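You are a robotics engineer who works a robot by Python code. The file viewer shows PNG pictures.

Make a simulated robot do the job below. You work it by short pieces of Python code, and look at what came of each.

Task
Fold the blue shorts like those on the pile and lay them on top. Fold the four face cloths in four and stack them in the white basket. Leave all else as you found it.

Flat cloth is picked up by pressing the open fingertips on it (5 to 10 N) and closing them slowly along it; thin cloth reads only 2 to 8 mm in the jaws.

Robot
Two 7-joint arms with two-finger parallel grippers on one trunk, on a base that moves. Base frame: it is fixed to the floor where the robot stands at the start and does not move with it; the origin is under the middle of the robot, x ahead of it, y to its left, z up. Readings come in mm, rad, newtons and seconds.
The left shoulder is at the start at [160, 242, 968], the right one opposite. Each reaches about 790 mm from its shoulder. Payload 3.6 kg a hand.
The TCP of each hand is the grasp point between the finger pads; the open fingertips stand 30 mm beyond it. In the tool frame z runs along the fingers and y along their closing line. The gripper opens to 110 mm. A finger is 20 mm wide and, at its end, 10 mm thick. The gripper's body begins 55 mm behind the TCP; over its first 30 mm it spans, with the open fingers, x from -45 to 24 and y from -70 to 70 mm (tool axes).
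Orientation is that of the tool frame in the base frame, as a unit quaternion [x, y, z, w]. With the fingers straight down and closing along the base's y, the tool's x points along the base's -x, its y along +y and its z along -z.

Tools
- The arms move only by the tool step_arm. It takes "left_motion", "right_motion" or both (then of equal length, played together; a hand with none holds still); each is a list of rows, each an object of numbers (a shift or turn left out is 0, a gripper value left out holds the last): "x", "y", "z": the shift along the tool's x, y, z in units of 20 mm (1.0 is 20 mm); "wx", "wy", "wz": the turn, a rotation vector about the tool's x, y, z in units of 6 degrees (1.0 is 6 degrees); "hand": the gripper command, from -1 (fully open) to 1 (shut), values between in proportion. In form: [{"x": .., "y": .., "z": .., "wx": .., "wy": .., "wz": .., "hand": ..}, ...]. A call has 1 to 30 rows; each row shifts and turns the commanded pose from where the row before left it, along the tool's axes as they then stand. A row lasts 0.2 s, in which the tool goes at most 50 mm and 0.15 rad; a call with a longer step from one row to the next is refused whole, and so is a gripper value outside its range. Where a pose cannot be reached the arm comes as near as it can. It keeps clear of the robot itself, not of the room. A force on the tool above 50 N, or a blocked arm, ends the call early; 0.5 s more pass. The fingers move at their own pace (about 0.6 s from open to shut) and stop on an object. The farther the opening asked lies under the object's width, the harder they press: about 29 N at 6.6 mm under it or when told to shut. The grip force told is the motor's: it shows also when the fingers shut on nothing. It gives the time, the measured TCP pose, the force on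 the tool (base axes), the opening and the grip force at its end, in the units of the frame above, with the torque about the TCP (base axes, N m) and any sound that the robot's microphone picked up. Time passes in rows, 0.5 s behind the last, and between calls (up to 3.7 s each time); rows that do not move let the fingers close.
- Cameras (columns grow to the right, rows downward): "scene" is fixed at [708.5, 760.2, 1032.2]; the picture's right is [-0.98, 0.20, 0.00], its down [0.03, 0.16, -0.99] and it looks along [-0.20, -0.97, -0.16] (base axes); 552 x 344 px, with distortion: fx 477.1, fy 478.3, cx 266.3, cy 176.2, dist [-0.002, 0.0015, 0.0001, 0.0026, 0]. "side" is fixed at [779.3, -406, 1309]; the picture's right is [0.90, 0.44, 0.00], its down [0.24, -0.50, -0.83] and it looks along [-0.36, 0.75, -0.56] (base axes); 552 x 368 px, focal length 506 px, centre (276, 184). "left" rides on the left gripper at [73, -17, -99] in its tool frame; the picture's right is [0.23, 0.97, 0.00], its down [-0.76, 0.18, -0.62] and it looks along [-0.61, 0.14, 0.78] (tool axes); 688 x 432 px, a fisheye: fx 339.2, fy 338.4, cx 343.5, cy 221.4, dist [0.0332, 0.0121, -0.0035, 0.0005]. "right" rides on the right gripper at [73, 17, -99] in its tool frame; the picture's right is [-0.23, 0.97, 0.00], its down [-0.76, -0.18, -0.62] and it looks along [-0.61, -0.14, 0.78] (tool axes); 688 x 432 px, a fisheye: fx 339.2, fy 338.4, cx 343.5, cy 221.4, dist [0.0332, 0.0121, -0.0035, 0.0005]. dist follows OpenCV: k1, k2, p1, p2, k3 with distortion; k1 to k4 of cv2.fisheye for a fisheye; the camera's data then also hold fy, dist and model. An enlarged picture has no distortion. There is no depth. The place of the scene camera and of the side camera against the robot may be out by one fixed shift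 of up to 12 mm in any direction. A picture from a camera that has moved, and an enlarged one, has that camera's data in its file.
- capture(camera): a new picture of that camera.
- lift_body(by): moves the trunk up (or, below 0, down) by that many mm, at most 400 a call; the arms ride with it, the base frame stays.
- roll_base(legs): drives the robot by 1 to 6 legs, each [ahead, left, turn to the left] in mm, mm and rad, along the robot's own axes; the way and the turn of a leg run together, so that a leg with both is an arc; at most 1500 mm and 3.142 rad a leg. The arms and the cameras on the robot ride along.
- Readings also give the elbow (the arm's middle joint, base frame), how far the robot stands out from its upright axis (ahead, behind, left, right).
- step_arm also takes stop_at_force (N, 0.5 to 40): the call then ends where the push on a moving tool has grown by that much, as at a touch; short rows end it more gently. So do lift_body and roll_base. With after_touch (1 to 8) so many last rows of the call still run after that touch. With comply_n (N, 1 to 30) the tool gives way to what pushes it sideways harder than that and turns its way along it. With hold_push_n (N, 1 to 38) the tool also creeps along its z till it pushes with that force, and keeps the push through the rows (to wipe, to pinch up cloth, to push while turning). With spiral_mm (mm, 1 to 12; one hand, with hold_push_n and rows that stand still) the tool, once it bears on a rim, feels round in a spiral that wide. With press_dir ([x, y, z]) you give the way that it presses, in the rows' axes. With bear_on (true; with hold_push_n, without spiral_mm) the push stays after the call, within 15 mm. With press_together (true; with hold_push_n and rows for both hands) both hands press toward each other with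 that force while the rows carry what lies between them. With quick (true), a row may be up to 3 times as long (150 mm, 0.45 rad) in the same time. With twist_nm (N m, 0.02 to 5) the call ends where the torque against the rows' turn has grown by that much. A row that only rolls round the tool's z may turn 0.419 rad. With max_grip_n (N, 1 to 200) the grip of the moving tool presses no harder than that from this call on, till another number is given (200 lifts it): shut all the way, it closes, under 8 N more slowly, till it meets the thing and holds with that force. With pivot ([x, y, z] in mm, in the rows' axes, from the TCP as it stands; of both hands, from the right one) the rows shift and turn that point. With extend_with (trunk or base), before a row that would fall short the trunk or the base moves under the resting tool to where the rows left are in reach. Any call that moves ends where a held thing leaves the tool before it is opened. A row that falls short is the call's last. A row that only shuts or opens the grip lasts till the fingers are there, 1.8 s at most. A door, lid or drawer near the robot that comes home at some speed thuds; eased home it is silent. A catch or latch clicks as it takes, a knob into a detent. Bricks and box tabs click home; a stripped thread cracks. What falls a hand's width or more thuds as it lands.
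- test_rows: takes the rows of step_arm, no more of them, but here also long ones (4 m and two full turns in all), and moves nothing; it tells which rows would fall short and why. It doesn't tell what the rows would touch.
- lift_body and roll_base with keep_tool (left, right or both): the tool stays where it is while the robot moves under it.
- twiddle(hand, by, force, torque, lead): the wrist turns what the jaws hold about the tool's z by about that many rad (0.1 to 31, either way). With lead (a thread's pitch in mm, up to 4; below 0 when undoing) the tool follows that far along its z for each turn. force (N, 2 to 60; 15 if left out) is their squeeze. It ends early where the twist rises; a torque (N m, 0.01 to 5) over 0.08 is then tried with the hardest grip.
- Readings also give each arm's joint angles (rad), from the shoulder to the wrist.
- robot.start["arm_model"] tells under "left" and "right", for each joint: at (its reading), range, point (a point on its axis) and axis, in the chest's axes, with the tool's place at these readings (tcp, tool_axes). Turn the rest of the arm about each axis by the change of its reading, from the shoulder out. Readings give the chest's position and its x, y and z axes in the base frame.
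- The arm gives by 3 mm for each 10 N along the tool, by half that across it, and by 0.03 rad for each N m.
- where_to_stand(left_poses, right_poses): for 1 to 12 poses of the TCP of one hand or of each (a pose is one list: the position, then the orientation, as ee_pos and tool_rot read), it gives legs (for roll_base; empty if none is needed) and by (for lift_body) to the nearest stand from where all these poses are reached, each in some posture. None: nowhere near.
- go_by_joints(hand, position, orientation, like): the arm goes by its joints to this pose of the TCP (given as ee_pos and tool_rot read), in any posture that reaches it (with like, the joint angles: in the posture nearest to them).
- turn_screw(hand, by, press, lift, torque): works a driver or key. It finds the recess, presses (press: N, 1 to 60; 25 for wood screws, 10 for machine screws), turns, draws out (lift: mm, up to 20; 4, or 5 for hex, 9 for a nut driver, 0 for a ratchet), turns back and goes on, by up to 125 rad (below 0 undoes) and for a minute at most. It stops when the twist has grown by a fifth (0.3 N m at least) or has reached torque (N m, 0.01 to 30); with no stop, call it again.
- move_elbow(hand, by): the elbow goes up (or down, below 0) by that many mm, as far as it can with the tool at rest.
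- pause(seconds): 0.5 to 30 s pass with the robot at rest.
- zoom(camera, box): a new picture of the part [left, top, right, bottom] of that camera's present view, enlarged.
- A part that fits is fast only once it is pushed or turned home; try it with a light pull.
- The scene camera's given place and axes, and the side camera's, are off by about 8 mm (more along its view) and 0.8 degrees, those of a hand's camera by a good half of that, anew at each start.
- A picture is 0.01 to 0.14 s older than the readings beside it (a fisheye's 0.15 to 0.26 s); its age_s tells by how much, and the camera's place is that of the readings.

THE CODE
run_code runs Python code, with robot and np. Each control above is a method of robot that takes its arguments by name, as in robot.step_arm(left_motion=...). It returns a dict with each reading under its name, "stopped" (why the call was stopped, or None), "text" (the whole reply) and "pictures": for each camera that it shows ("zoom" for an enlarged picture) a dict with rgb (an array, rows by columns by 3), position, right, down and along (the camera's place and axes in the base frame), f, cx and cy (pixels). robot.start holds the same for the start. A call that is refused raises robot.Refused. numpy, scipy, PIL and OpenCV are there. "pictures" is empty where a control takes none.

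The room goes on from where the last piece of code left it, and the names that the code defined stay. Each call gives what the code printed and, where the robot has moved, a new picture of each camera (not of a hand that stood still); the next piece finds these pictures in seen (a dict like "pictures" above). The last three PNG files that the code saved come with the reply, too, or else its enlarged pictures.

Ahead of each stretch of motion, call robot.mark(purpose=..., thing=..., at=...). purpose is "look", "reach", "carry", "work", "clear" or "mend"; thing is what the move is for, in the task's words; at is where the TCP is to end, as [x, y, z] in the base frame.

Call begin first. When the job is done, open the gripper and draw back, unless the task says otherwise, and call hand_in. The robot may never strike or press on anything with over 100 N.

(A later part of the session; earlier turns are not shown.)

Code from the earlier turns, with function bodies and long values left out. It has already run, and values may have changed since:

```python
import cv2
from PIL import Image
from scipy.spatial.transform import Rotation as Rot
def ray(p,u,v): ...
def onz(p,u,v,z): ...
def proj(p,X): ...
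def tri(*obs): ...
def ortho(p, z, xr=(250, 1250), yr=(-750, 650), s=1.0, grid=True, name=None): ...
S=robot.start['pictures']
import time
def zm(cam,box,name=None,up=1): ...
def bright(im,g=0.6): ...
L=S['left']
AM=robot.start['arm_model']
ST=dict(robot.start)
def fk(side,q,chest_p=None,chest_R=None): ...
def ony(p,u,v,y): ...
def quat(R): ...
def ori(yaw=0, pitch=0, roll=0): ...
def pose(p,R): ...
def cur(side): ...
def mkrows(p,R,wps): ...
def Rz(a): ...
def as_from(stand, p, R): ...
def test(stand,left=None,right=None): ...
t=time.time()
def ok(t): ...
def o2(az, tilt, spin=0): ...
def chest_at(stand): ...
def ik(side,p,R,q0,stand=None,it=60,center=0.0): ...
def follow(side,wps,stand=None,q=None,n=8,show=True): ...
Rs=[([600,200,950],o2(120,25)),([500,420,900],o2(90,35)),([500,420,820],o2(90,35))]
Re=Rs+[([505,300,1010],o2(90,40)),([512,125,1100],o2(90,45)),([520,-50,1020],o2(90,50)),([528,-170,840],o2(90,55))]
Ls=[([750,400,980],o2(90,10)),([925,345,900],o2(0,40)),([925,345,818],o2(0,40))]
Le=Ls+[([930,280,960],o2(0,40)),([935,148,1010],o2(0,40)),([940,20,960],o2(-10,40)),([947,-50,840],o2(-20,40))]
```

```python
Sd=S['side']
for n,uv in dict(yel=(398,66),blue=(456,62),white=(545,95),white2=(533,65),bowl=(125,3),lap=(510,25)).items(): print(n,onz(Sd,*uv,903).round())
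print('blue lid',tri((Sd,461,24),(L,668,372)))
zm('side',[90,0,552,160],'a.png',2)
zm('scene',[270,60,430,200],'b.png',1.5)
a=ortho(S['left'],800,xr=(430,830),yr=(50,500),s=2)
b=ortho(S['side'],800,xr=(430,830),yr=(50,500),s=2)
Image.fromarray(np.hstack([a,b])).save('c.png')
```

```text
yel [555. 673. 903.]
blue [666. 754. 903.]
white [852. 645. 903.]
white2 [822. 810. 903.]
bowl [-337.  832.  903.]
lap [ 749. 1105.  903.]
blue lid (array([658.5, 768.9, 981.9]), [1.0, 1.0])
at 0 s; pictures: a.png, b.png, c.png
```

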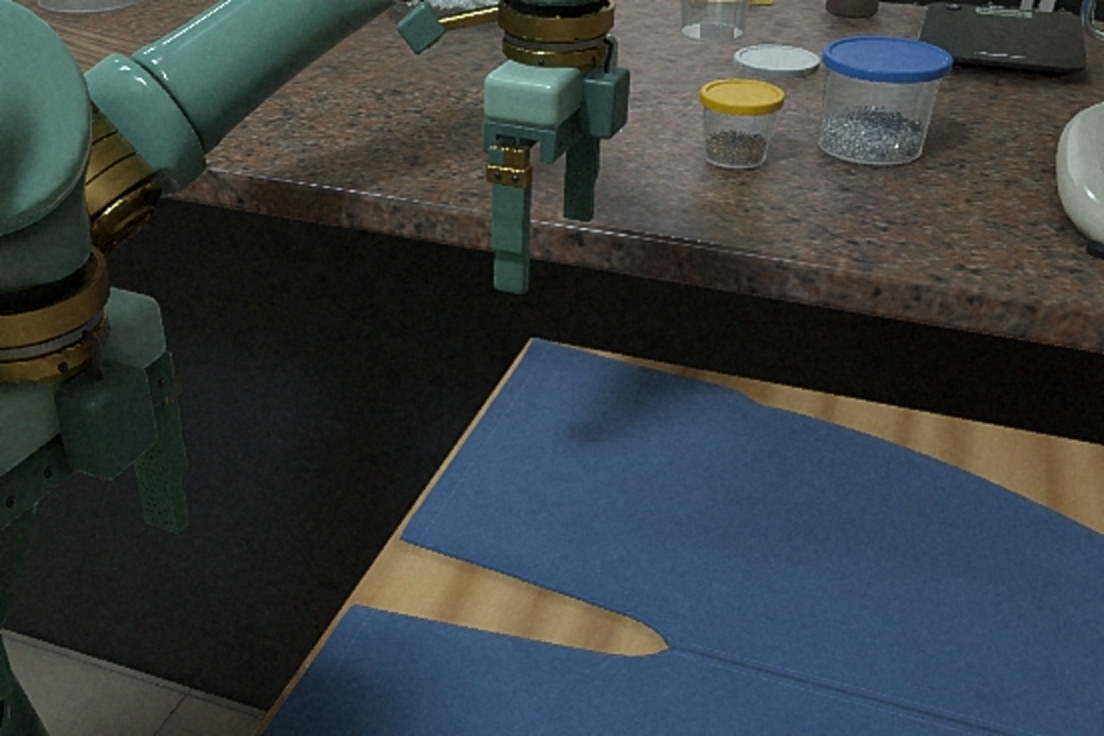

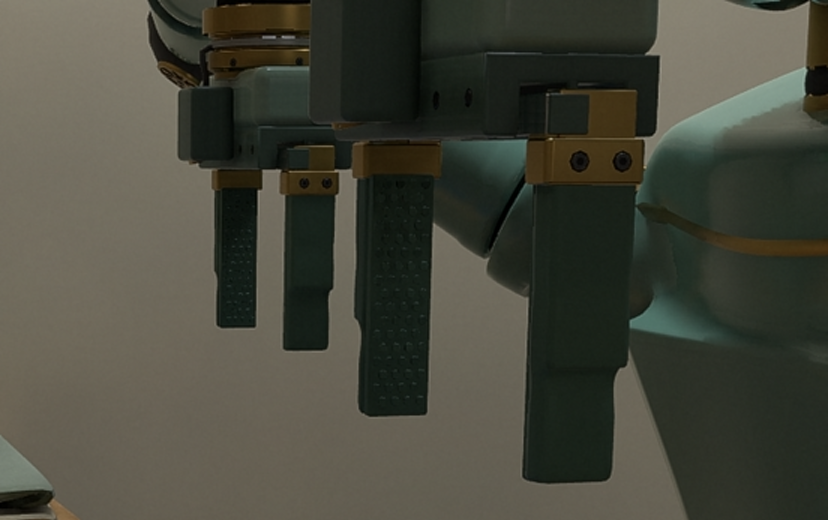

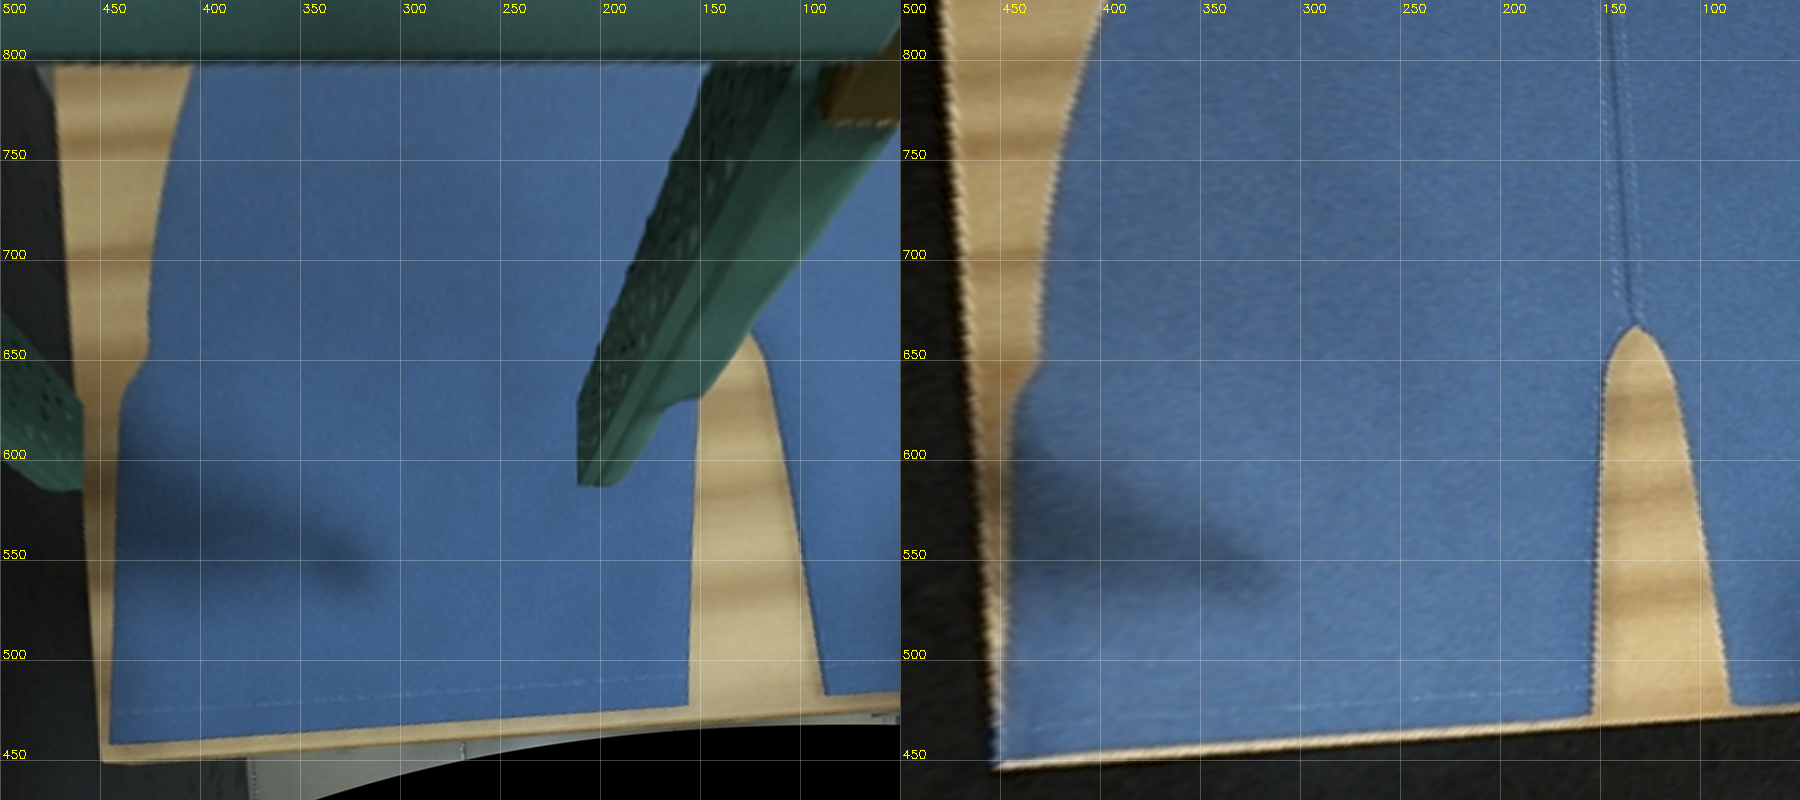

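```python
from scipy.interpolate import PchipInterpolator
from scipy.spatial.transform import Slerp
LOG=[]
def upd(r,show=True):
    for k,v in r.items():
        if k not in('pictures',): ST[k]=v
    LOG.append(r)
    if show:
        if r.get('stopped'): print('STOPPED:',r['stopped'])
        for s in('left','right'):
            print(s,np.round(ST[s+'_ee_pos'],1),'F',ST[s+'_wrist_force'],'w',ST[s+'_width'],'g',ST[s+'_finger_force'],'elb',np.round(ST[s+'_elbow']),'q',np.round(ST[s+'_joint angles'],2))
        print('base',ST['robot x, y, heading'],'chest',ST['chest position'],'t',ST['time_s'])
        keys=('time_s','left_','right_','trunk travel','robot x','stands out','chest ','at ')
        for ln in r['text'].split('\n'):
            if ln.strip() and not ln.startswith(keys): print('  >',ln)
    return r
def plan(left=None,right=None,v=40,w=0.13,ease=True,nmin=1):
    # waypoints (p,R[,width]); same count for both hands; smooth path, resampled to rows
    arms={s:a for s,a in(('left',left),('right',right)) if a}
    n=len(next(iter(arms.values())));D={}
    for s,a in arms.items():
        p,R=cur(s);P=[p];Rs=[R];W=[None]
        for x in a:
            P.append(P[-1] if x[0] is None else np.array(x[0],float));Rs.append(Rs[-1] if x[1] is None else x[1]);W.append(x[2] if len(x)>2 else None)
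        D[s]=(np.array(P),Rot.from_matrix(np.array(Rs)),W)
    seg=np.max([np.maximum(np.linalg.norm(np.diff(P,axis=0),axis=1)/v,(Rs[:-1].inv()*Rs[1:]).magnitude()/w) for P,Rs,W in D.values()],0)+1e-3
    T=np.r_[0,np.cumsum(seg)];tt=np.linspace(0,T[-1],600)
    F={s:(PchipInterpolator(T,P),Slerp(T,Rs)) for s,(P,Rs,W) in D.items()}
    c=np.max([np.maximum(np.linalg.norm(np.diff(f(tt),axis=0),axis=1)/v,(g(tt[:-1]).inv()*g(tt[1:])).magnitude()/w) for f,g in F.values()],0)+1e-9
    C=np.r_[0,np.cumsum(c)]
    N=max(nmin,int(np.ceil(C[-1]+(1 if ease else 0))))
    k=np.ones(N)
    if ease and N>2: k[0]=k[-1]=.5
    ts=np.clip(np.interp(np.cumsum(k)/k.sum()*C[-1],C,tt),0,T[-1])
    out={}
    for s,(P,Rs,W) in D.items():
        f,g=F[s];idx=[i for i,x in enumerate(W) if x is not None];ws=[None]*N
        if idx:
            wi=np.interp(ts,[0]+[T[i] for i in idx],[ST[s+'_width']]+[W[i] for i in idx]);last=ST[s+'_width']
            for j in range(N):
                fin=W[idx[-1]]
                if abs(wi[j]-last)>=4 :
                    last=fin if abs(wi[j]-fin)<4 else wi[j]; ws[j]=last
        out[s]=[(f(t),g(t).as_matrix(),ws[j]) for j,t in enumerate(ts)]
    return out
def check(pl,elb=True):
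    N=len(next(iter(pl.values())));st=int(np.ceil(N/30))
    idx=list(range(N-1,-1,-st))[::-1]
    r=robot.test_rows(**{s+'_motion':mkrows(*cur(s),[a[i] for i in idx]) for s,a in pl.items()})
    if elb:
        for s,a in pl.items():
            q=ST[s+'_joint angles'];E=[]
            for x in a:
                q,ep,er,pts=ik(s,x[0],x[1],q);E.append(pts[3])
            E=np.array(E);print(s,'elbow est y',E[:,1].min().round(),E[:,1].max().round(),'z min',E[:,2].min().round(),'end',E[-1].round(),'q',q.round(2))
    print(N,'rows:',r['text']);return ok(r['text'])
def run(pl,show=True,**kw):
    N=len(next(iter(pl.values())));nc=int(np.ceil(N/30));b=np.linspace(0,N,nc+1).round().astype(int)
    for i in range(nc):
        r=robot.step_arm(**{s+'_motion':mkrows(*cur(s),a[b[i]:b[i+1]]) for s,a in pl.items()},**kw)
        upd(r,show and (i==nc-1 or bool(r['stopped'])))
        if r['stopped']: break
    return r
def go(left=None,right=None,v=40,w=0.13,force=False,ease=True,**kw):
    pl=plan(left,right,v,w,ease)
    if not check(pl,False) and not force: raise RuntimeError('not in reach')
    return run(pl,**kw)
def mark(purpose,thing,at): robot.mark(purpose=purpose,thing=thing,at=[float(x) for x in at])
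mark('reach','blue shorts',[495,425,830])
r=upd(robot.roll_base(legs=[[122,128,0]]))
print(r['text'])
```

```text
left [632.2 429.9 984.6] F [0.1, 0.1, 0.0] w 110.0 g 0.1 elb [ 422.  615. 1099.] q [ 2.79  1.   -1.93  1.84  2.87 -2.24  1.62]
right [567.8  26.7 974.2] F [-0.1, 0.1, 0.2] w 110.0 g 0.0 elb [ 517. -256. 1121.] q [ 2.54  0.55 -1.53  2.   -1.68  2.05 -2.35]
base [123.7, 126.7, -0.005] chest [264.3, 125.3, 975.3] t 2.8
time_s: 2.8
left_ee_pos: [632.2, 429.9, 984.6]
left_tool_rot: [-0.003, 1.0, -0.001, 0.002]
left_wrist_force: [0.1, 0.1, 0.0]
left_ft_torque: [0.0, 0.01, 0.0]
left_width: 110.0
left_finger_force: 0.1
left_joint angles: [2.789, 1.004, -1.93, 1.84, 2.866, -2.238, 1.621]
left_elbow: [422.2, 615.0, 1099.1]
right_ee_pos: [567.8, 26.7, 974.2]
right_tool_rot: [-0.001, 1.0, 0.002, 0.001]
right_wrist_force: [-0.1, 0.1, 0.2]
right_ft_torque: [-0.01, -0.02, 0.01]
right_width: 110.0
right_finger_force: 0.0
right_joint angles: [2.545, 0.55, -1.531, 1.995, -1.677, 2.049, -2.351]
right_elbow: [516.9, -255.9, 1121.0]
trunk travel left (down, up): [-89.0, 674.0]
robot x, y, heading: [123.7, 126.7, -0.005]
stands out: [560.0, 320.0, 560.0, 440.0]
chest position: [264.3, 125.3, 975.3]
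chest axes: [[0.9192, -0.003, -0.3938], [0.0031, 1.0, -0.0003], [0.3938, -0.0009, 0.9192]]
at 3 s; pictures: scene, right, left, side
```

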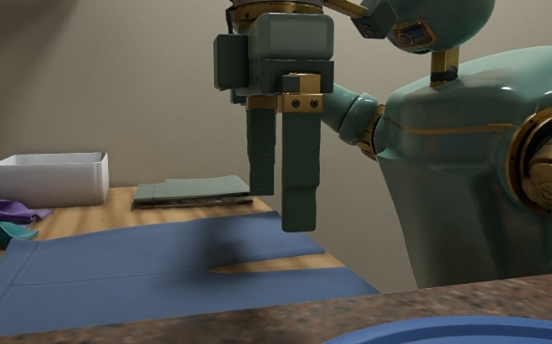

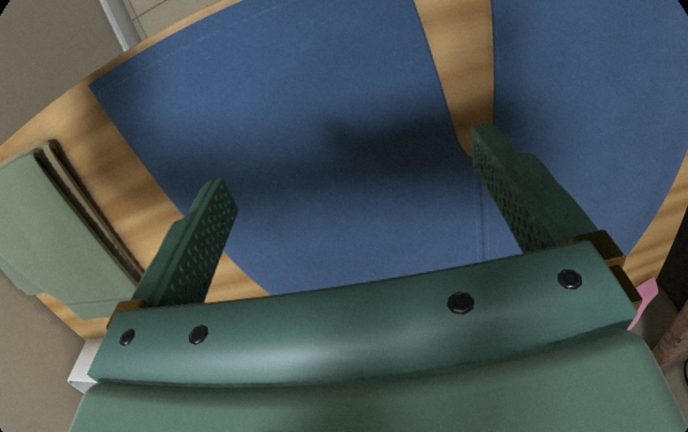

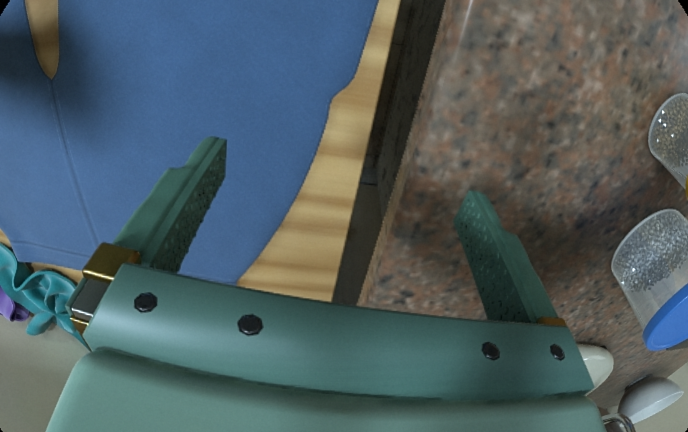

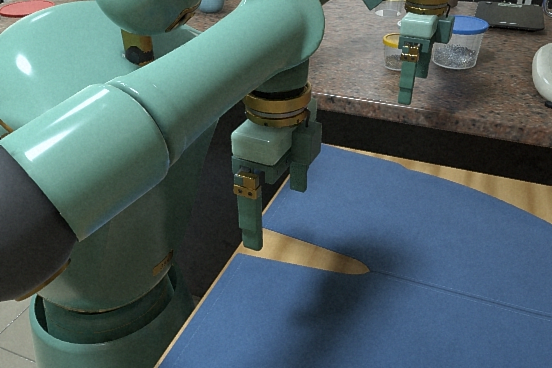

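```python
S1=dict(seen)
L=S1['left']
print('counter edge',[onz(L,u,v,903).round() for u,v in((447,0),(410,130),(364,300))])
a=ortho(S1['left'],800,xr=(430,1250),yr=(-300,520),s=1.1)
b=ortho(S1['right'],800,xr=(430,1250),yr=(-650,520),s=1.1)
Image.fromarray(np.hstack([a,b])).save('c.png')
def tipoff(R):
    # TCP minus the lowest edge of the fingertips
    c=[R@np.array([x,0,30.]) for x in(-10,10)]
    if abs(c[0][2]-c[1][2])<1: return -(c[0]+c[1])/2
    return -min(c,key=lambda a:a[2])
Rr=o2(92,35);Rl=o2(3,25)
pl=plan(left=[([740,390,1000],o2(90,5)),([900,335,960],Rl,56)],right=[([560,240,960],o2(130,20)),([497,395,880],Rr,56)])
check(pl)
print(test(None,left=[([740,390,1000],o2(90,5)),([900,335,960],Rl),([930,335,827],Rl)]))
print(test(None,right=[([560,240,960],o2(130,20)),([497,395,880],Rr),([495,425,827],Rr)]))
```

```text
counter edge [array([550., 463., 903.]), array([625., 468., 903.]), array([781., 484., 903.])]
left elbow est y 444.0 612.0 z min 1009.0 end [ 584.  444. 1009.] q [ 2.06  0.33 -1.07  0.93  1.75 -2.06 -1.91]
right elbow est y -248.0 6.0 z min 1001.0 end [ 567.    6. 1001.] q [ 2.08 -0.31 -1.43  1.58 -2.02  1.29 -0.02]
26 rows: left hand would fall short: row 6 (row 6: joint 1, 5 at its end (1 is at the shoulder); short by 8.0 mm and 0.105 rad; another posture of the arm reaches the last pose; with extend_with the robot looks for a place from which the rows are in reach)
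every row is in reach
every row is in reach
at 3 s; pictures: scene, side
```

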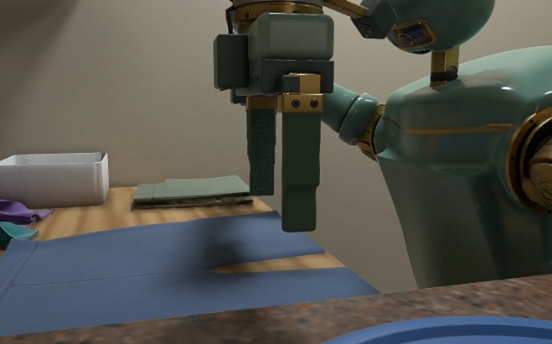

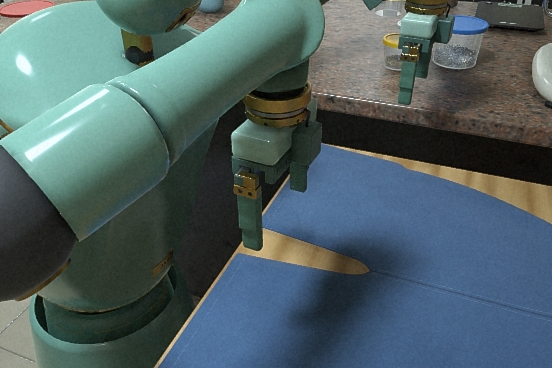

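View /workdir/runs/start0/c.png

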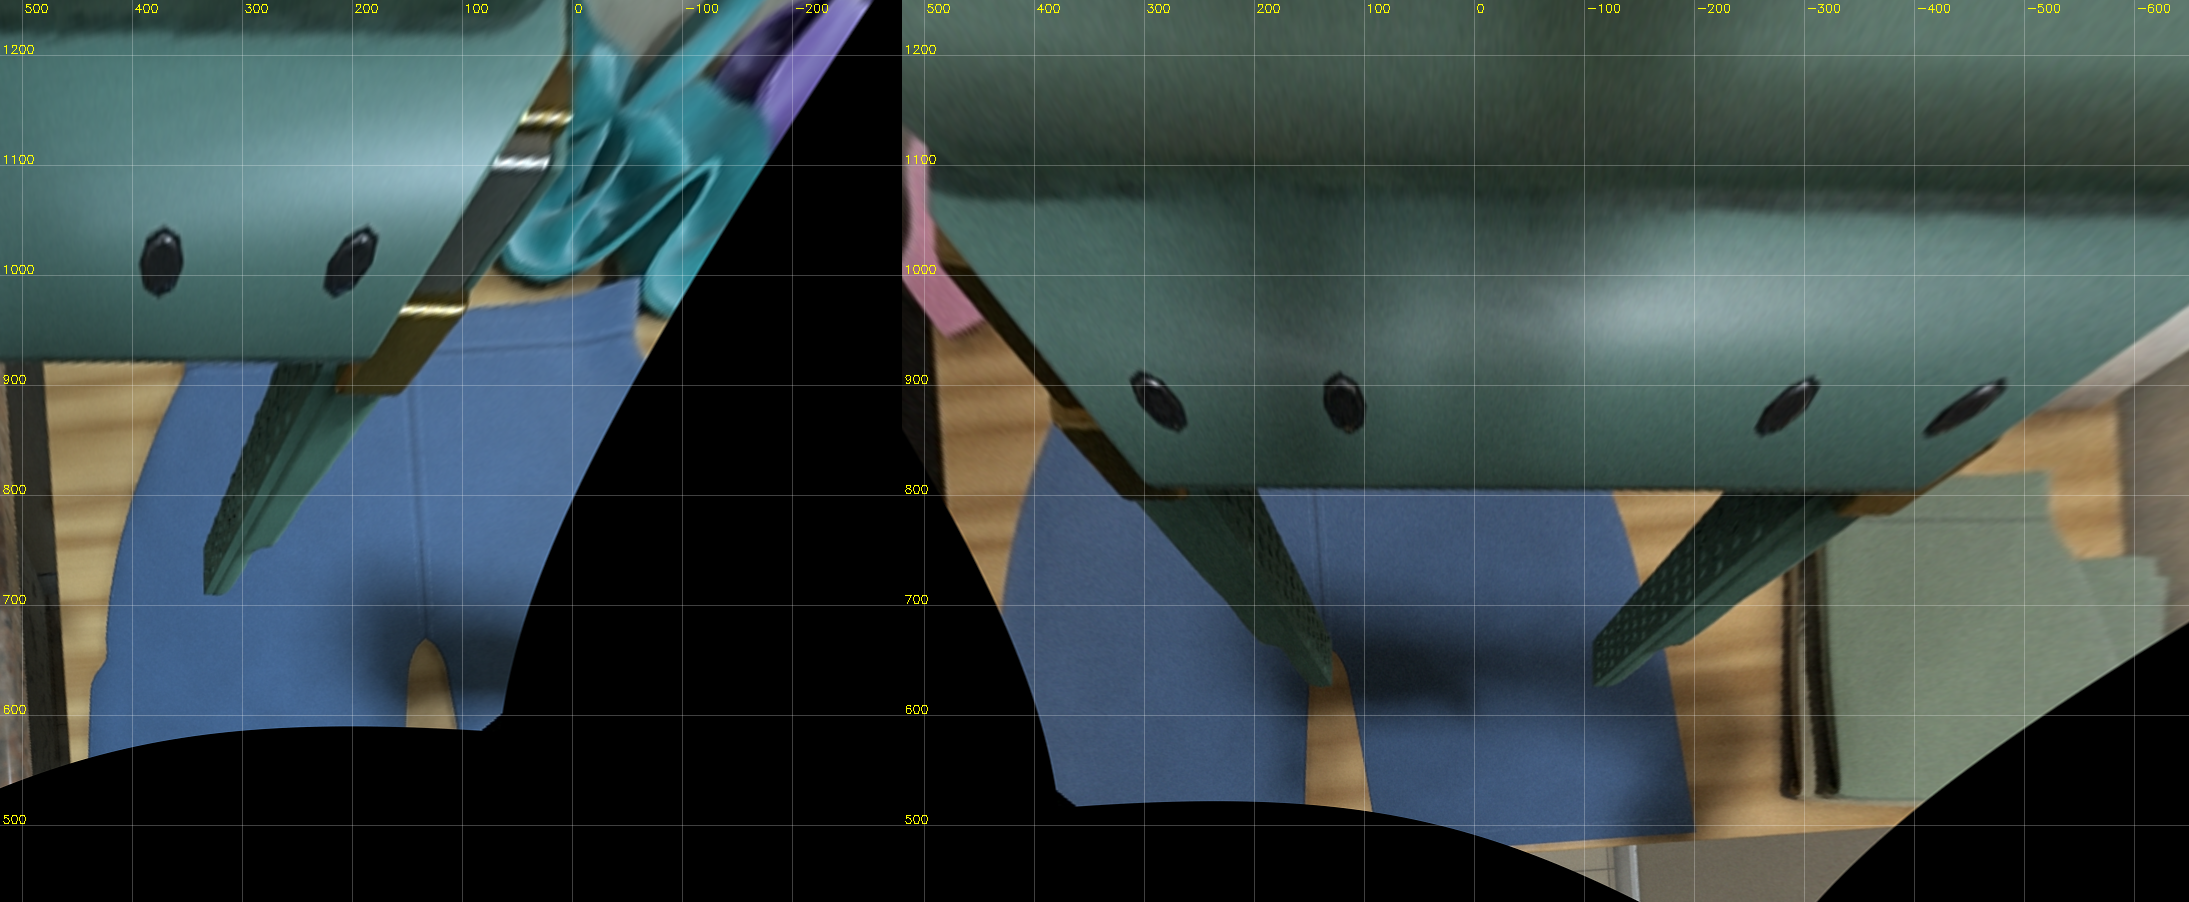

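```python
import os;print(os.getcwd(),os.listdir('.'))
def o3(yaw,az=0,tilt=0):
    # vertical hand whose camera sits toward azimuth yaw, then fingers leaned toward az
    ax=np.array([np.sin(np.radians(az)),-np.cos(np.radians(az)),0])
    return Rot.from_rotvec(ax*np.radians(tilt)).as_matrix()@ori(yaw+180)
print(np.allclose(o3(30,30,20),o2(30,20)))
pl=plan(left=[([760,385,985],o3(95,-10,20)),([900,335,960],Rl,56)],right=[([560,240,960],o2(130,20)),([497,395,880],Rr,56)])
check(pl)
```

```text
/workdir/runs/start0 ['now.json', '.link', '.new', 'a.png', '.mark', 'c.png', '.shown', 'o1.png', 'printed.txt', 'o2.png', 'pics', 'b.png']
True
left elbow est y 437.0 613.0 z min 996.0 end [587. 437. 997.] q [ 2.01  0.3  -0.94  0.93  1.68 -2.14 -1.9 ]
right elbow est y -247.0 6.0 z min 1001.0 end [ 567.    6. 1001.] q [ 2.08 -0.31 -1.43  1.58 -2.02  1.29 -0.02]
26 rows: left hand would fall short: row 25 (row 25: the arm would meet the other arm; short by 7.0 mm and 0.07 rad; another posture of the arm reaches the last pose; with extend_with the robot looks for a place from which the rows are in reach)
right hand would fall short: row 25 (row 25: the arm would meet the other arm; short by 8.0 mm and 0.035 rad; another posture of the arm reaches the last pose; with extend_with the robot looks for a place from which the rows are in reach)
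at 3 s; pictures: scene, side
```

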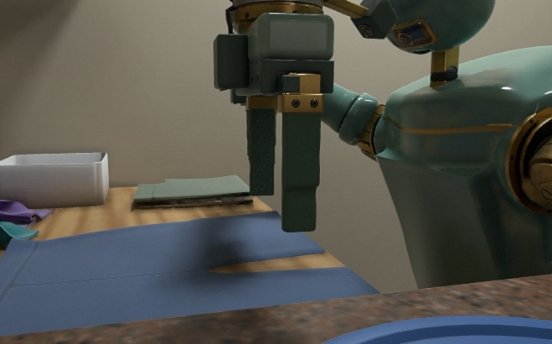

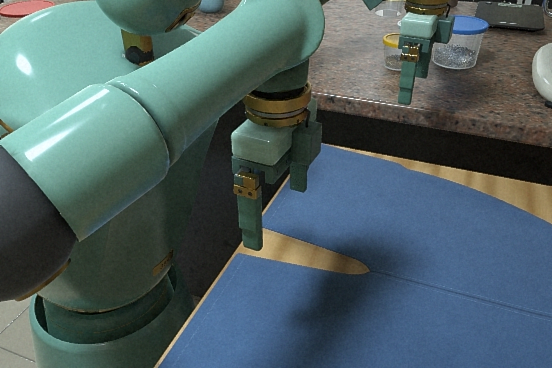

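```python
def tpl(pl):
    N=len(next(iter(pl.values())));st=int(np.ceil(N/30))
    idx=list(range(N-1,-1,-st))[::-1]
    return robot.test_rows(**{s+'_motion':mkrows(*cur(s),[a[i] for i in idx]) for s,a in pl.items()})['text']
for lt,la in((30,0),(30,-25),(40,0),(40,-25),(40,-45),(50,-25)):
  for rt,ra in((35,92),(35,115),(45,100)):
    Rl=o2(la,lt);Rr=o2(ra,rt)
    pl=plan(left=[([760,385,985],o3(95,-10,25)),([910,335,900],Rl),(np.array([935,333,800])+tipoff(Rl),Rl)],right=[([560,220,940],o2(130,20)),([497,395,860],Rr),(np.array([495,432,800])+tipoff(Rr),Rr)])
    t=tpl(pl);print(lt,la,rt,ra,[x[:135] for x in t.split('\n')])
```

```text
30 0 35 92 ['right hand would fall short: row 26, 27 (row 26: the arm would meet the other arm; short by 17.0 mm and 0.035 rad; another posture of t']
30 0 35 115 ['right hand would fall short: row 26, 27 (row 26: the arm would meet the other arm; short by 22.0 mm and 0.017 rad; no clear posture rea']
30 0 45 100 ['right hand would fall short: row 27, 28 (row 27: the arm would meet the other arm; short by 17.0 mm and 0.0 rad; another posture of the']
30 -25 35 92 ['left hand would fall short: row 16 (row 16: the arm would meet the other arm; short by 50.0 mm and 0.0 rad; another posture of the arm ', 'right hand would fall short: row 15, 16 (row 15: the arm would meet the other arm; short by 8.0 mm and 0.017 rad; another posture of th']
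30 -25 35 115 ['left hand would fall short: row 15, 16 (row 15: the arm would meet the other arm; short by 18.0 mm and 0.105 rad; another posture of th', 'right hand would fall short: row 15, 16 (row 15: the arm would meet the other arm; short by 9.0 mm and 0.017 rad; no clear posture reac']
30 -25 45 100 ['right hand would fall short: row 16 (row 16: the arm would meet the other arm; short by 14.0 mm and 0.0 rad; another posture of the arm']
40 0 35 92 ['right hand would fall short: row 27, 28 (row 27: the arm would meet the other arm; short by 7.0 mm and 0.0 rad; another posture of the ']
40 0 35 115 ['right hand would fall short: row 27, 28 (row 27: the arm would meet the other arm; short by 13.0 mm and 0.0 rad; no clear posture reach']
40 0 45 100 ['every row is in reach']
40 -25 35 92 ['every row is in reach']
40 -25 35 115 ['every row is in reach']
40 -25 45 100 ['every row is in reach']
40 -45 35 92 ['left hand would fall short: row 16, 17 (row 16: joint 7 at its end (1 is at the shoulder); short by 3.0 mm and 0.017 rad; another postu', 'right hand would fall short: row 17 (row 17: the arm would meet the other arm; short by 25.0 mm and 0.0 rad; another posture of the arm']
40 -45 35 115 ['left hand would fall short: row 16, 17 (row 16: joint 7 at its end (1 is at the shoulder); short by 3.0 mm and 0.017 rad; another postu', 'right hand would fall short: row 17 (row 17: the arm would meet the other arm; short by 25.0 mm and 0.0 rad; no clear posture reaches t']
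40 -45 45 100 ['left hand would fall short: row 17 (row 17: joint 7 at its end (1 is at the shoulder); short by 62.0 mm and 0.017 rad; another posture ']
50 -25 35 92 ['every row is in reach']
50 -25 35 115 ['right hand would fall short: row 16 (row 16: joint 2 at its end (1 is at the shoulder); short by 3.0 mm and 0.0 rad; no clear posture r']
50 -25 45 100 ['every row is in reach']
at 3 s; pictures: scene, side
```

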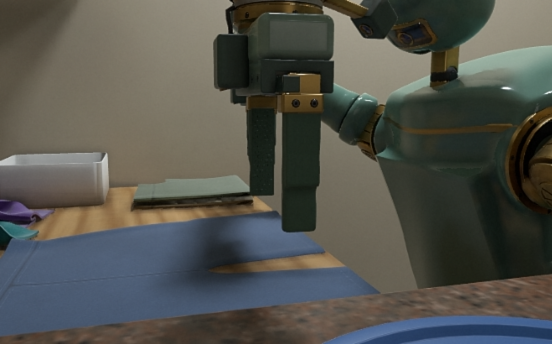

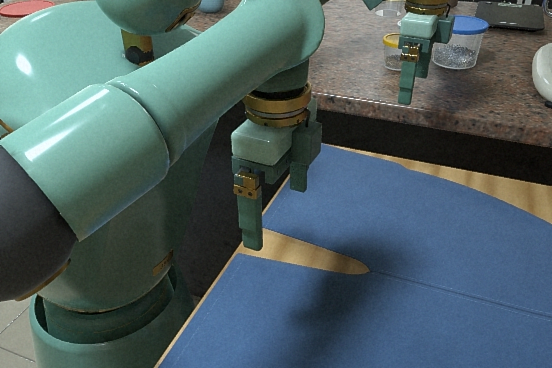

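```python
Rl=o2(-12,40);Rr=o2(95,40)
mark('reach','blue shorts',[905,335,925])
r=go(left=[([770,385,980],o3(95,-10,25)),([905,335,925],Rl,56)],right=[([555,190,940],o2(135,20)),([500,345,875],Rr,56)])
```

```text
28 rows: every row is in reach
STOPPED: stopped in row 27 (left hand): the arm was blocked (forearm on something outside); the commanded pose is now the measured one
left [888.3 342.9 941.3] F [-0.8, -0.5, -2.2] w 61.0 g 0.1 elb [558. 516. 972.] q [ 1.94  0.58 -1.1   1.36  1.61 -1.73 -1.86]
right [511.1 326.3 886.8] F [-0.6, 0.1, 0.4] w 61.0 g 0.0 elb [589. -65. 987.] q [ 2.02 -0.08 -1.38  1.8  -1.95  1.3  -0.22]
base [123.6, 126.4, -0.005] chest [264.7, 124.9, 975.0] t 9.4
  > left joints allow a turn about the tool's z of: [1.047, -4.887]
  > right joints allow a turn about the tool's z of: [3.84, -2.793]
  > the left forearm leant on something, up to 41 N
  > hardest press of base, trunk or arm so far: 41 N
  > stops so far: 1
  > stopped in row 27 (left hand): the arm was blocked (forearm on something outside); the commanded pose is now the measured one
at 9 s; hardest press of base, trunk or arm so far: 41 N; pictures: scene, right, left, side
```

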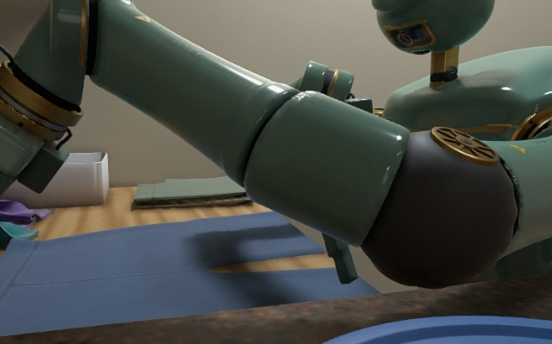

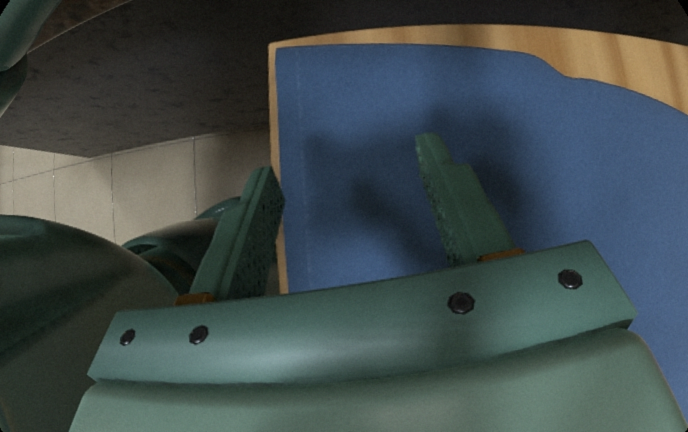

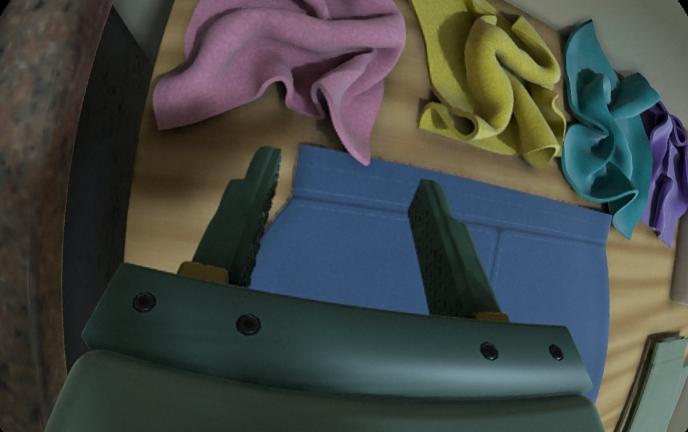

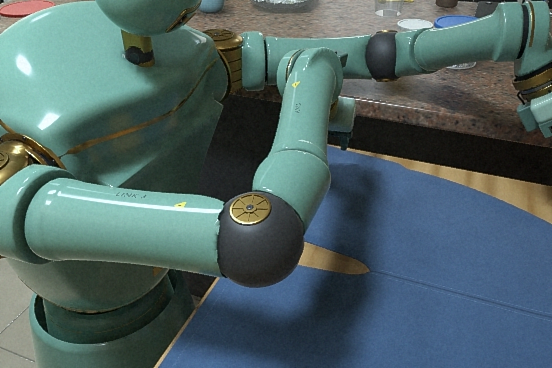

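```python
S2=dict(seen)
prev=LOG[-2]
for s,wp in(('left',[([770,385,980],o3(95,-10,25)),(ST['left_ee_pos'],cur('left')[1])]),('right',[([555,190,940],o2(135,20)),(ST['right_ee_pos'],cur('right')[1])])):
    follow(s,wp,q=prev[s+'_joint angles'],n=14);print('real',ST[s+'_joint angles'],ST[s+'_elbow'])
ortho(S2['left'],802,xr=(850,1250),yr=(-100,520),s=2,name='a.png')
ortho(S2['right'],800,xr=(430,700),yr=(250,520),s=3,name='b.png')
```

```text
left [770. 385. 980.] [ 2.19  0.84 -1.27  1.66  2.18 -2.05  0.02] err 0.0 0.0 elbow [ 505.  580. 1024.] wrist [ 691.  399. 1152.]
left [888. 343. 941.] [ 1.89  0.56 -1.01  1.36  1.58 -1.79 -1.86] err 0.0 0.0 elbow [562. 510. 960.] wrist [ 772.  360. 1091.]
real [1.943, 0.585, -1.096, 1.36, 1.613, -1.733, -1.857] [558.0, 515.9, 972.0]
right [555. 190. 940.] [ 2.26  0.16 -1.39  1.7  -1.58  1.8  -1.31] err 0.0 0.0 elbow [ 580. -139. 1060.] wrist [ 601.  144. 1119.]
right [511. 326. 887.] [ 2.01 -0.08 -1.38  1.8  -1.95  1.3  -0.23] err 0.0 0.0 elbow [590. -65. 985.] wrist [ 530.  213. 1038.]
real [2.019, -0.079, -1.379, 1.799, -1.951, 1.3, -0.222] [588.9, -64.9, 987.0]
at 9 s; hardest press of base, trunk or arm so far: 41 N; pictures: a.png, b.png
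```

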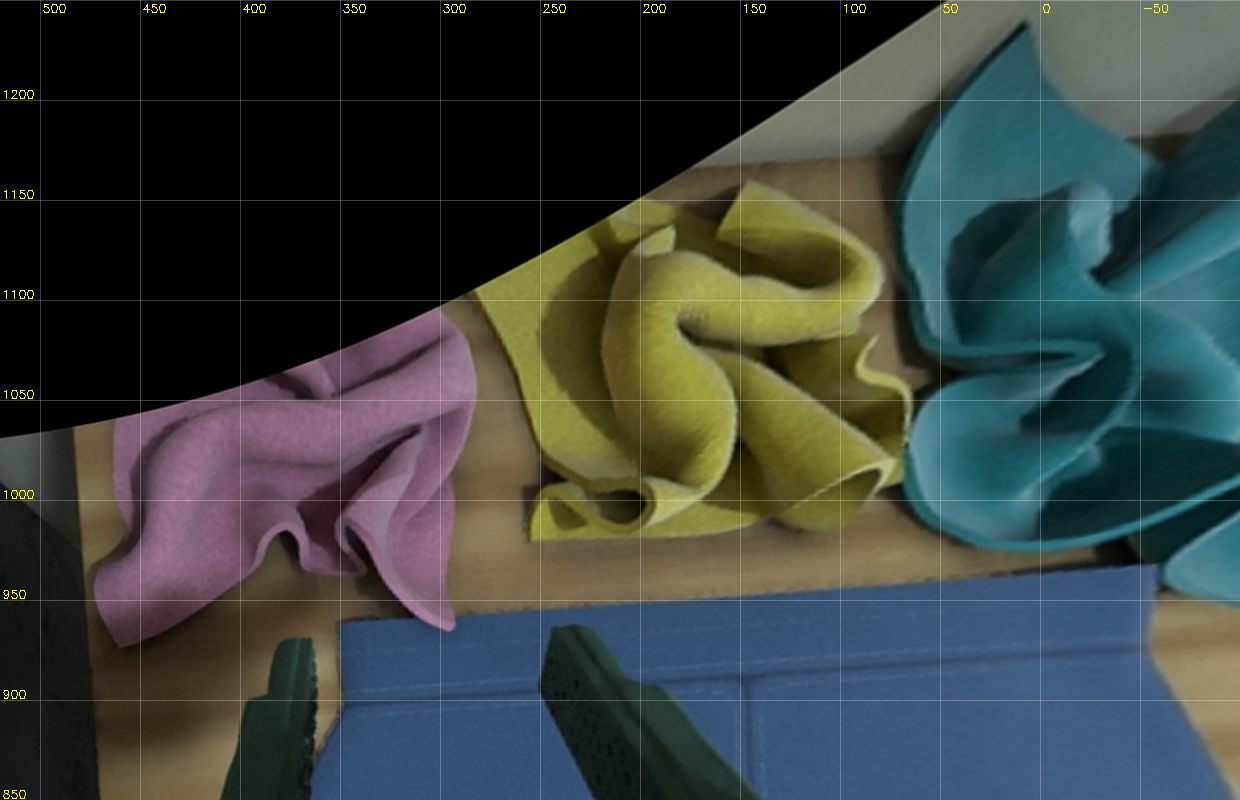

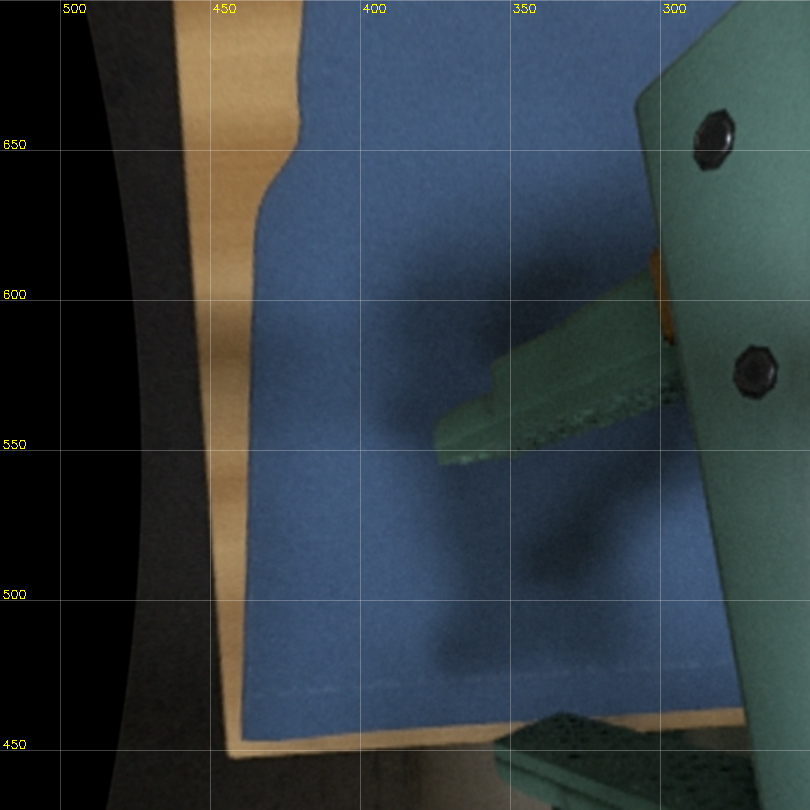

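```python
print('hem corner',tri((S['left'],513,72),(S2['right'],277,47)))
print('waist seam T',tri((S1['left'],96,262),(S2['left'],499,231)))
ZT=797.
def d_counter(X):
    ye=463+(X[:,0]-550)*0.08
    dy=np.maximum(ye-X[:,1],0);dz=np.maximum(X[:,2]-903,0)+np.maximum(862-X[:,2],0)
    return np.hypot(dy,dz)
def d_wall(X): return X[:,1]-(-615+(X[:,0]-516)*0.07)
def d_table(X):
    xe=450-(X[:,1]-451)*0.062
    return np.hypot(np.maximum(xe-X[:,0],0),np.maximum(X[:,2]-ZT,0))
BASK=np.array([[850,1125],[-545,-315],[797,897]],float)
def d_bask(X): return np.linalg.norm(np.maximum(np.maximum(BASK[:,0]-X,X-BASK[:,1]),0),axis=1)
def body(side,q,stand=None):
    P,R,pts,axs=fk(side,q,*chest_at(stand))
    X=[];r=[]
    for t in np.linspace(.15,1,6): X.append(pts[1]+(pts[3]-pts[1])*t);r.append(62 if t>.8 else 56)
    for t in np.linspace(.2,1,5): X.append(pts[3]+(pts[5]-pts[3])*t);r.append(58 if t<.5 else 50)
    X.append(P-R[:,2]*140);r.append(42)
    n=len(X)
    sg=-17 if side=='left' else 17
    X.append(P+R@[80,sg,-106]);r.append(22)
    for x in(-45,24):
        for y in(-62,62):
            for z in(-55,-100): X.append(P+R@[x,y,z]);r.append(0)
    return np.array(X),np.array(r),n,pts
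def clear(side,a,q=None,stand=None):
    q=ST[side+'_joint angles'] if q is None else q
    m={};E=[];err=0;Q=[]
    for x in a:
        q,ep,er,pts=ik(side,x[0],x[1],q,stand);err=max(err,ep+200*er);Q.append(q)
        X,r,n,pts=body(side,q,stand);E.append(pts[3])
        for nm,f in(('counter',d_counter),('wall',d_wall),('table',d_table),('basket',d_bask)):
            d=f(X)-r
            m['arm-'+nm]=min(m.get('arm-'+nm,1e9),d[:n].min());m['hand-'+nm]=min(m.get('hand-'+nm,1e9),d[n:].min())
    return m,np.array(E),q,err
def check(pl,verbose=True,lim=18):
    good=True
    for s,a in pl.items():
        m,E,q,err=clear(s,a)
        low={k:round(v) for k,v in m.items() if v<70}
        bad=[k for k,v in m.items() if v<(lim if k.startswith('arm') else 6) and k not in IGN]
        if verbose or bad: print(s,'clear',low,'elbow end',E[-1].round(),'zmin',E[:,2].min().round(),'q',q.round(2),'ikerr',round(err),'BAD' if bad else '')
        if bad: good=False
    t=tpl(pl);print(len(next(iter(pl.values()))),'rows:',t)
    return good and ok(t)
IGN=set()
def go(left=None,right=None,v=40,w=0.13,force=False,ease=True,**kw):
    pl=plan(left,right,v,w,ease)
    if not check(pl,True) and not force: raise RuntimeError('not in reach or not clear')
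    return run(pl,**kw)
mark('mend','blue shorts',ST['left_ee_pos'])
r=upd(robot.move_elbow(hand='left',by=140))
```

```text
hem corner (array([457.8, 436.8, 812. ]), [2.8, 2.8])
waist seam T (array([906.7, 159.8, 822.1]), [3.4, 3.4])
left [888.4 343.7 941.6] F [-0.4, -0.3, -2.1] w 61.0 g 0.0 elb [ 522.  507. 1113.] q [ 2.58  0.55 -2.19  1.36  2.03 -1.01 -2.03]
right [510.9 326.5 886.4] F [-0.5, 0.1, 0.3] w 61.0 g 0.2 elb [590. -65. 985.] q [ 2.01 -0.08 -1.38  1.8  -1.96  1.31 -0.22]
base [123.6, 126.5, -0.005] chest [264.5, 125.0, 975.0] t 11.2
  > hardest press of base, trunk or arm so far: 41 N
  > stops so far: 1
at 11 s; hardest press of base, trunk or arm so far: 41 N; pictures: scene, side
```

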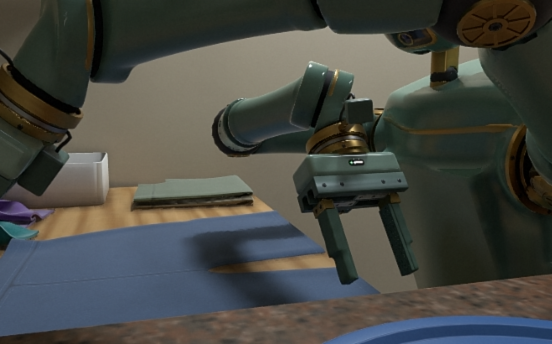

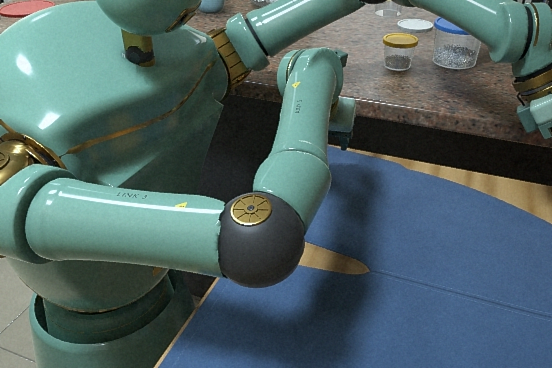

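```python
Rl=o2(-8,38);Rr=o2(92,40)
gl=np.array([915,316,800.]);gr=np.array([492,424,800.])
pl_=gl+tipoff(Rl)+[0,0,22];pr_=gr+tipoff(Rr)+[0,0,22]
print(pl_,pr_)
print(check(plan(left=[(pl_,Rl,50),(pl_-[0,0,25],Rl)],right=[(pr_,Rr,50),(pr_-[0,0,25],Rr)])))
mark('reach','blue shorts',pl_)
r=go(left=[(pl_,Rl,50)],right=[(pr_,Rr,50)],v=25)
```

```text
[904.51332187 317.4738065  851.79693736] [492.40564327 412.38389667 851.40920939]
left clear {'arm-counter': 44, 'hand-table': 45} elbow end [ 557.  484. 1064.] zmin 1064.0 q [ 2.38  0.46 -2.25  1.34  1.76 -0.8  -2.09] ikerr 0 
right clear {'hand-counter': 56, 'hand-table': 43} elbow end [567.  10. 950.] zmin 950.0 q [ 1.91 -0.33 -1.51  1.6  -2.19  1.16  0.06] ikerr 0 
5 rows: every row is in reach
True
left clear {'arm-counter': 45} elbow end [ 553.  485. 1075.] zmin 1075.0 q [ 2.41  0.46 -2.23  1.33  1.82 -0.85 -2.13] ikerr 0 
right clear {'hand-counter': 61, 'hand-table': 68} elbow end [567.  12. 964.] zmin 964.0 q [ 1.95 -0.33 -1.46  1.59 -2.16  1.21  0.04] ikerr 0 
5 rows: every row is in reach
left [904.4 317.5 852.2] F [-0.7, -0.4, -2.3] w 50.1 g 0.1 elb [ 553.  489. 1069.] q [ 2.39  0.48 -2.18  1.34  1.79 -0.88 -2.1 ]
right [491.4 412.6 851.7] F [-0.5, 0.0, 0.3] w 50.1 g 0.0 elb [567.  12. 966.] q [ 1.96 -0.34 -1.46  1.59 -2.15  1.21  0.03]
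base [123.6, 126.5, -0.005] chest [264.3, 125.0, 975.1] t 13.1
  > left joints allow a turn about the tool's z of: [0.873, -5.236]
  > right joints allow a turn about the tool's z of: [3.142, -0.349]
  > hardest press of base, trunk or arm so far: 41 N
  > stops so far: 1
at 13 s; hardest press of base, trunk or arm so far: 41 N; pictures: scene, right, left, side
```

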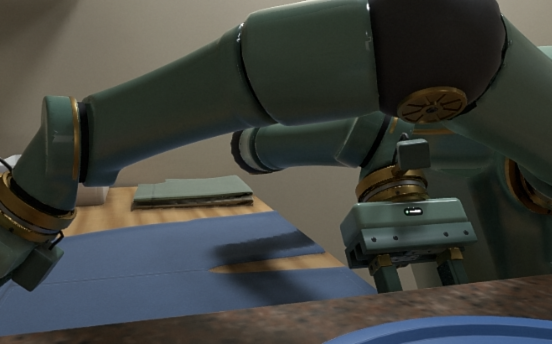

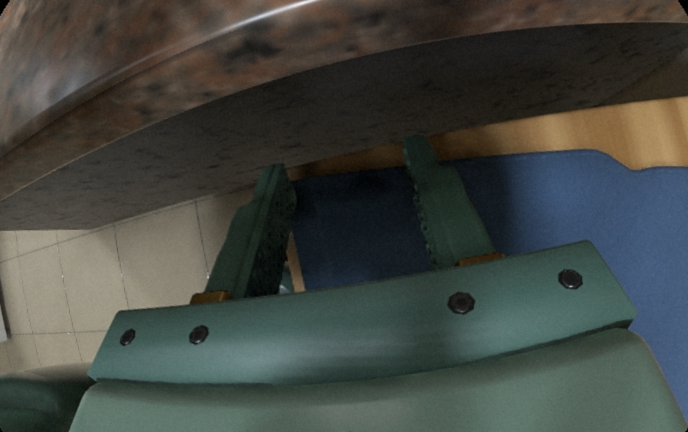

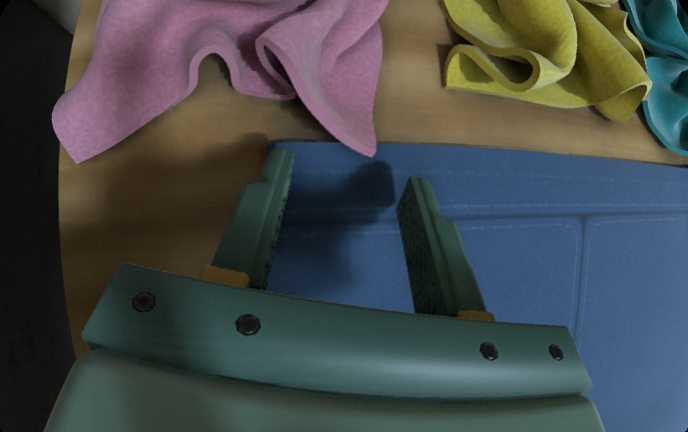

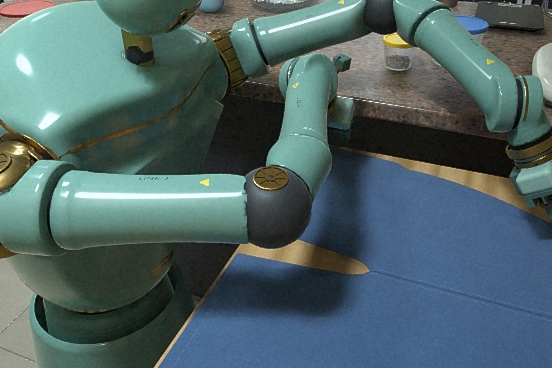

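```python
S3=dict(seen)
print('T',tri((S3['left'],583,216),(S2['left'],499,231)))
print('pink corner',tri((S3['left'],78,163),(S2['left'],159,129)))
print('yellow corner',tri((S3['left'],446,89),(S2['left'],419,128)))
def tips(p,R,w):
    return [[p+R@[x,s*y,30] for x,y in((-10,w/2),(10,w/2),(10,w/2+10),(-10,w/2+10))] for s in(1,-1)]
def overlay(im,xr,yr,s,polys,col=(255,0,0)):
    im=np.ascontiguousarray(im)
    for P in polys:
        P=np.array(P);pp=np.stack([(yr[1]-P[:,1])*s,(xr[1]-P[:,0])*s],1).round().astype(np.int32)
        cv2.polylines(im,[pp],True,col,1)
    return im
def oview(p,z,xr,yr,s,polys=(),name=None):
    im=overlay(ortho(dict(p,rgb=bright(p['rgb'],.75)),z,xr,yr,s),xr,yr,s,polys)
    if name: Image.fromarray(im).save(name)
    return im
a=oview(S3['left'],801,(850,1000),(240,390),4,tips(*cur('left'),50))
b=oview(S3['right'],801,(430,580),(340,490),4,tips(*cur('right'),50))
Image.fromarray(np.hstack([a,b])).save('a.png')
for s in('left','right'): print(proj(S3[s],np.array(tips(*cur(s),50)).reshape(-1,3)).round())
```

```text
T (array([910.2, 150.1, 807. ]), [2.2, 2.2])
pink corner (array([926.2, 458.6, 806.5]), [0.4, 0.4])
yellow corner (array([973.5, 261.8, 818.4]), [0.2, 0.2])
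[[391. 202.]
 [405. 166.]
 [426. 171.]
 [411. 206.]
 [284. 181.]
 [291. 142.]
 [267. 138.]
 [263. 178.]]
[[402. 178.]
 [396. 139.]
 [419. 134.]
 [424. 174.]
 [295. 199.]
 [282. 163.]
 [261. 168.]
 [275. 203.]]
at 13 s; hardest press of base, trunk or arm so far: 41 N; pictures: a.png
```

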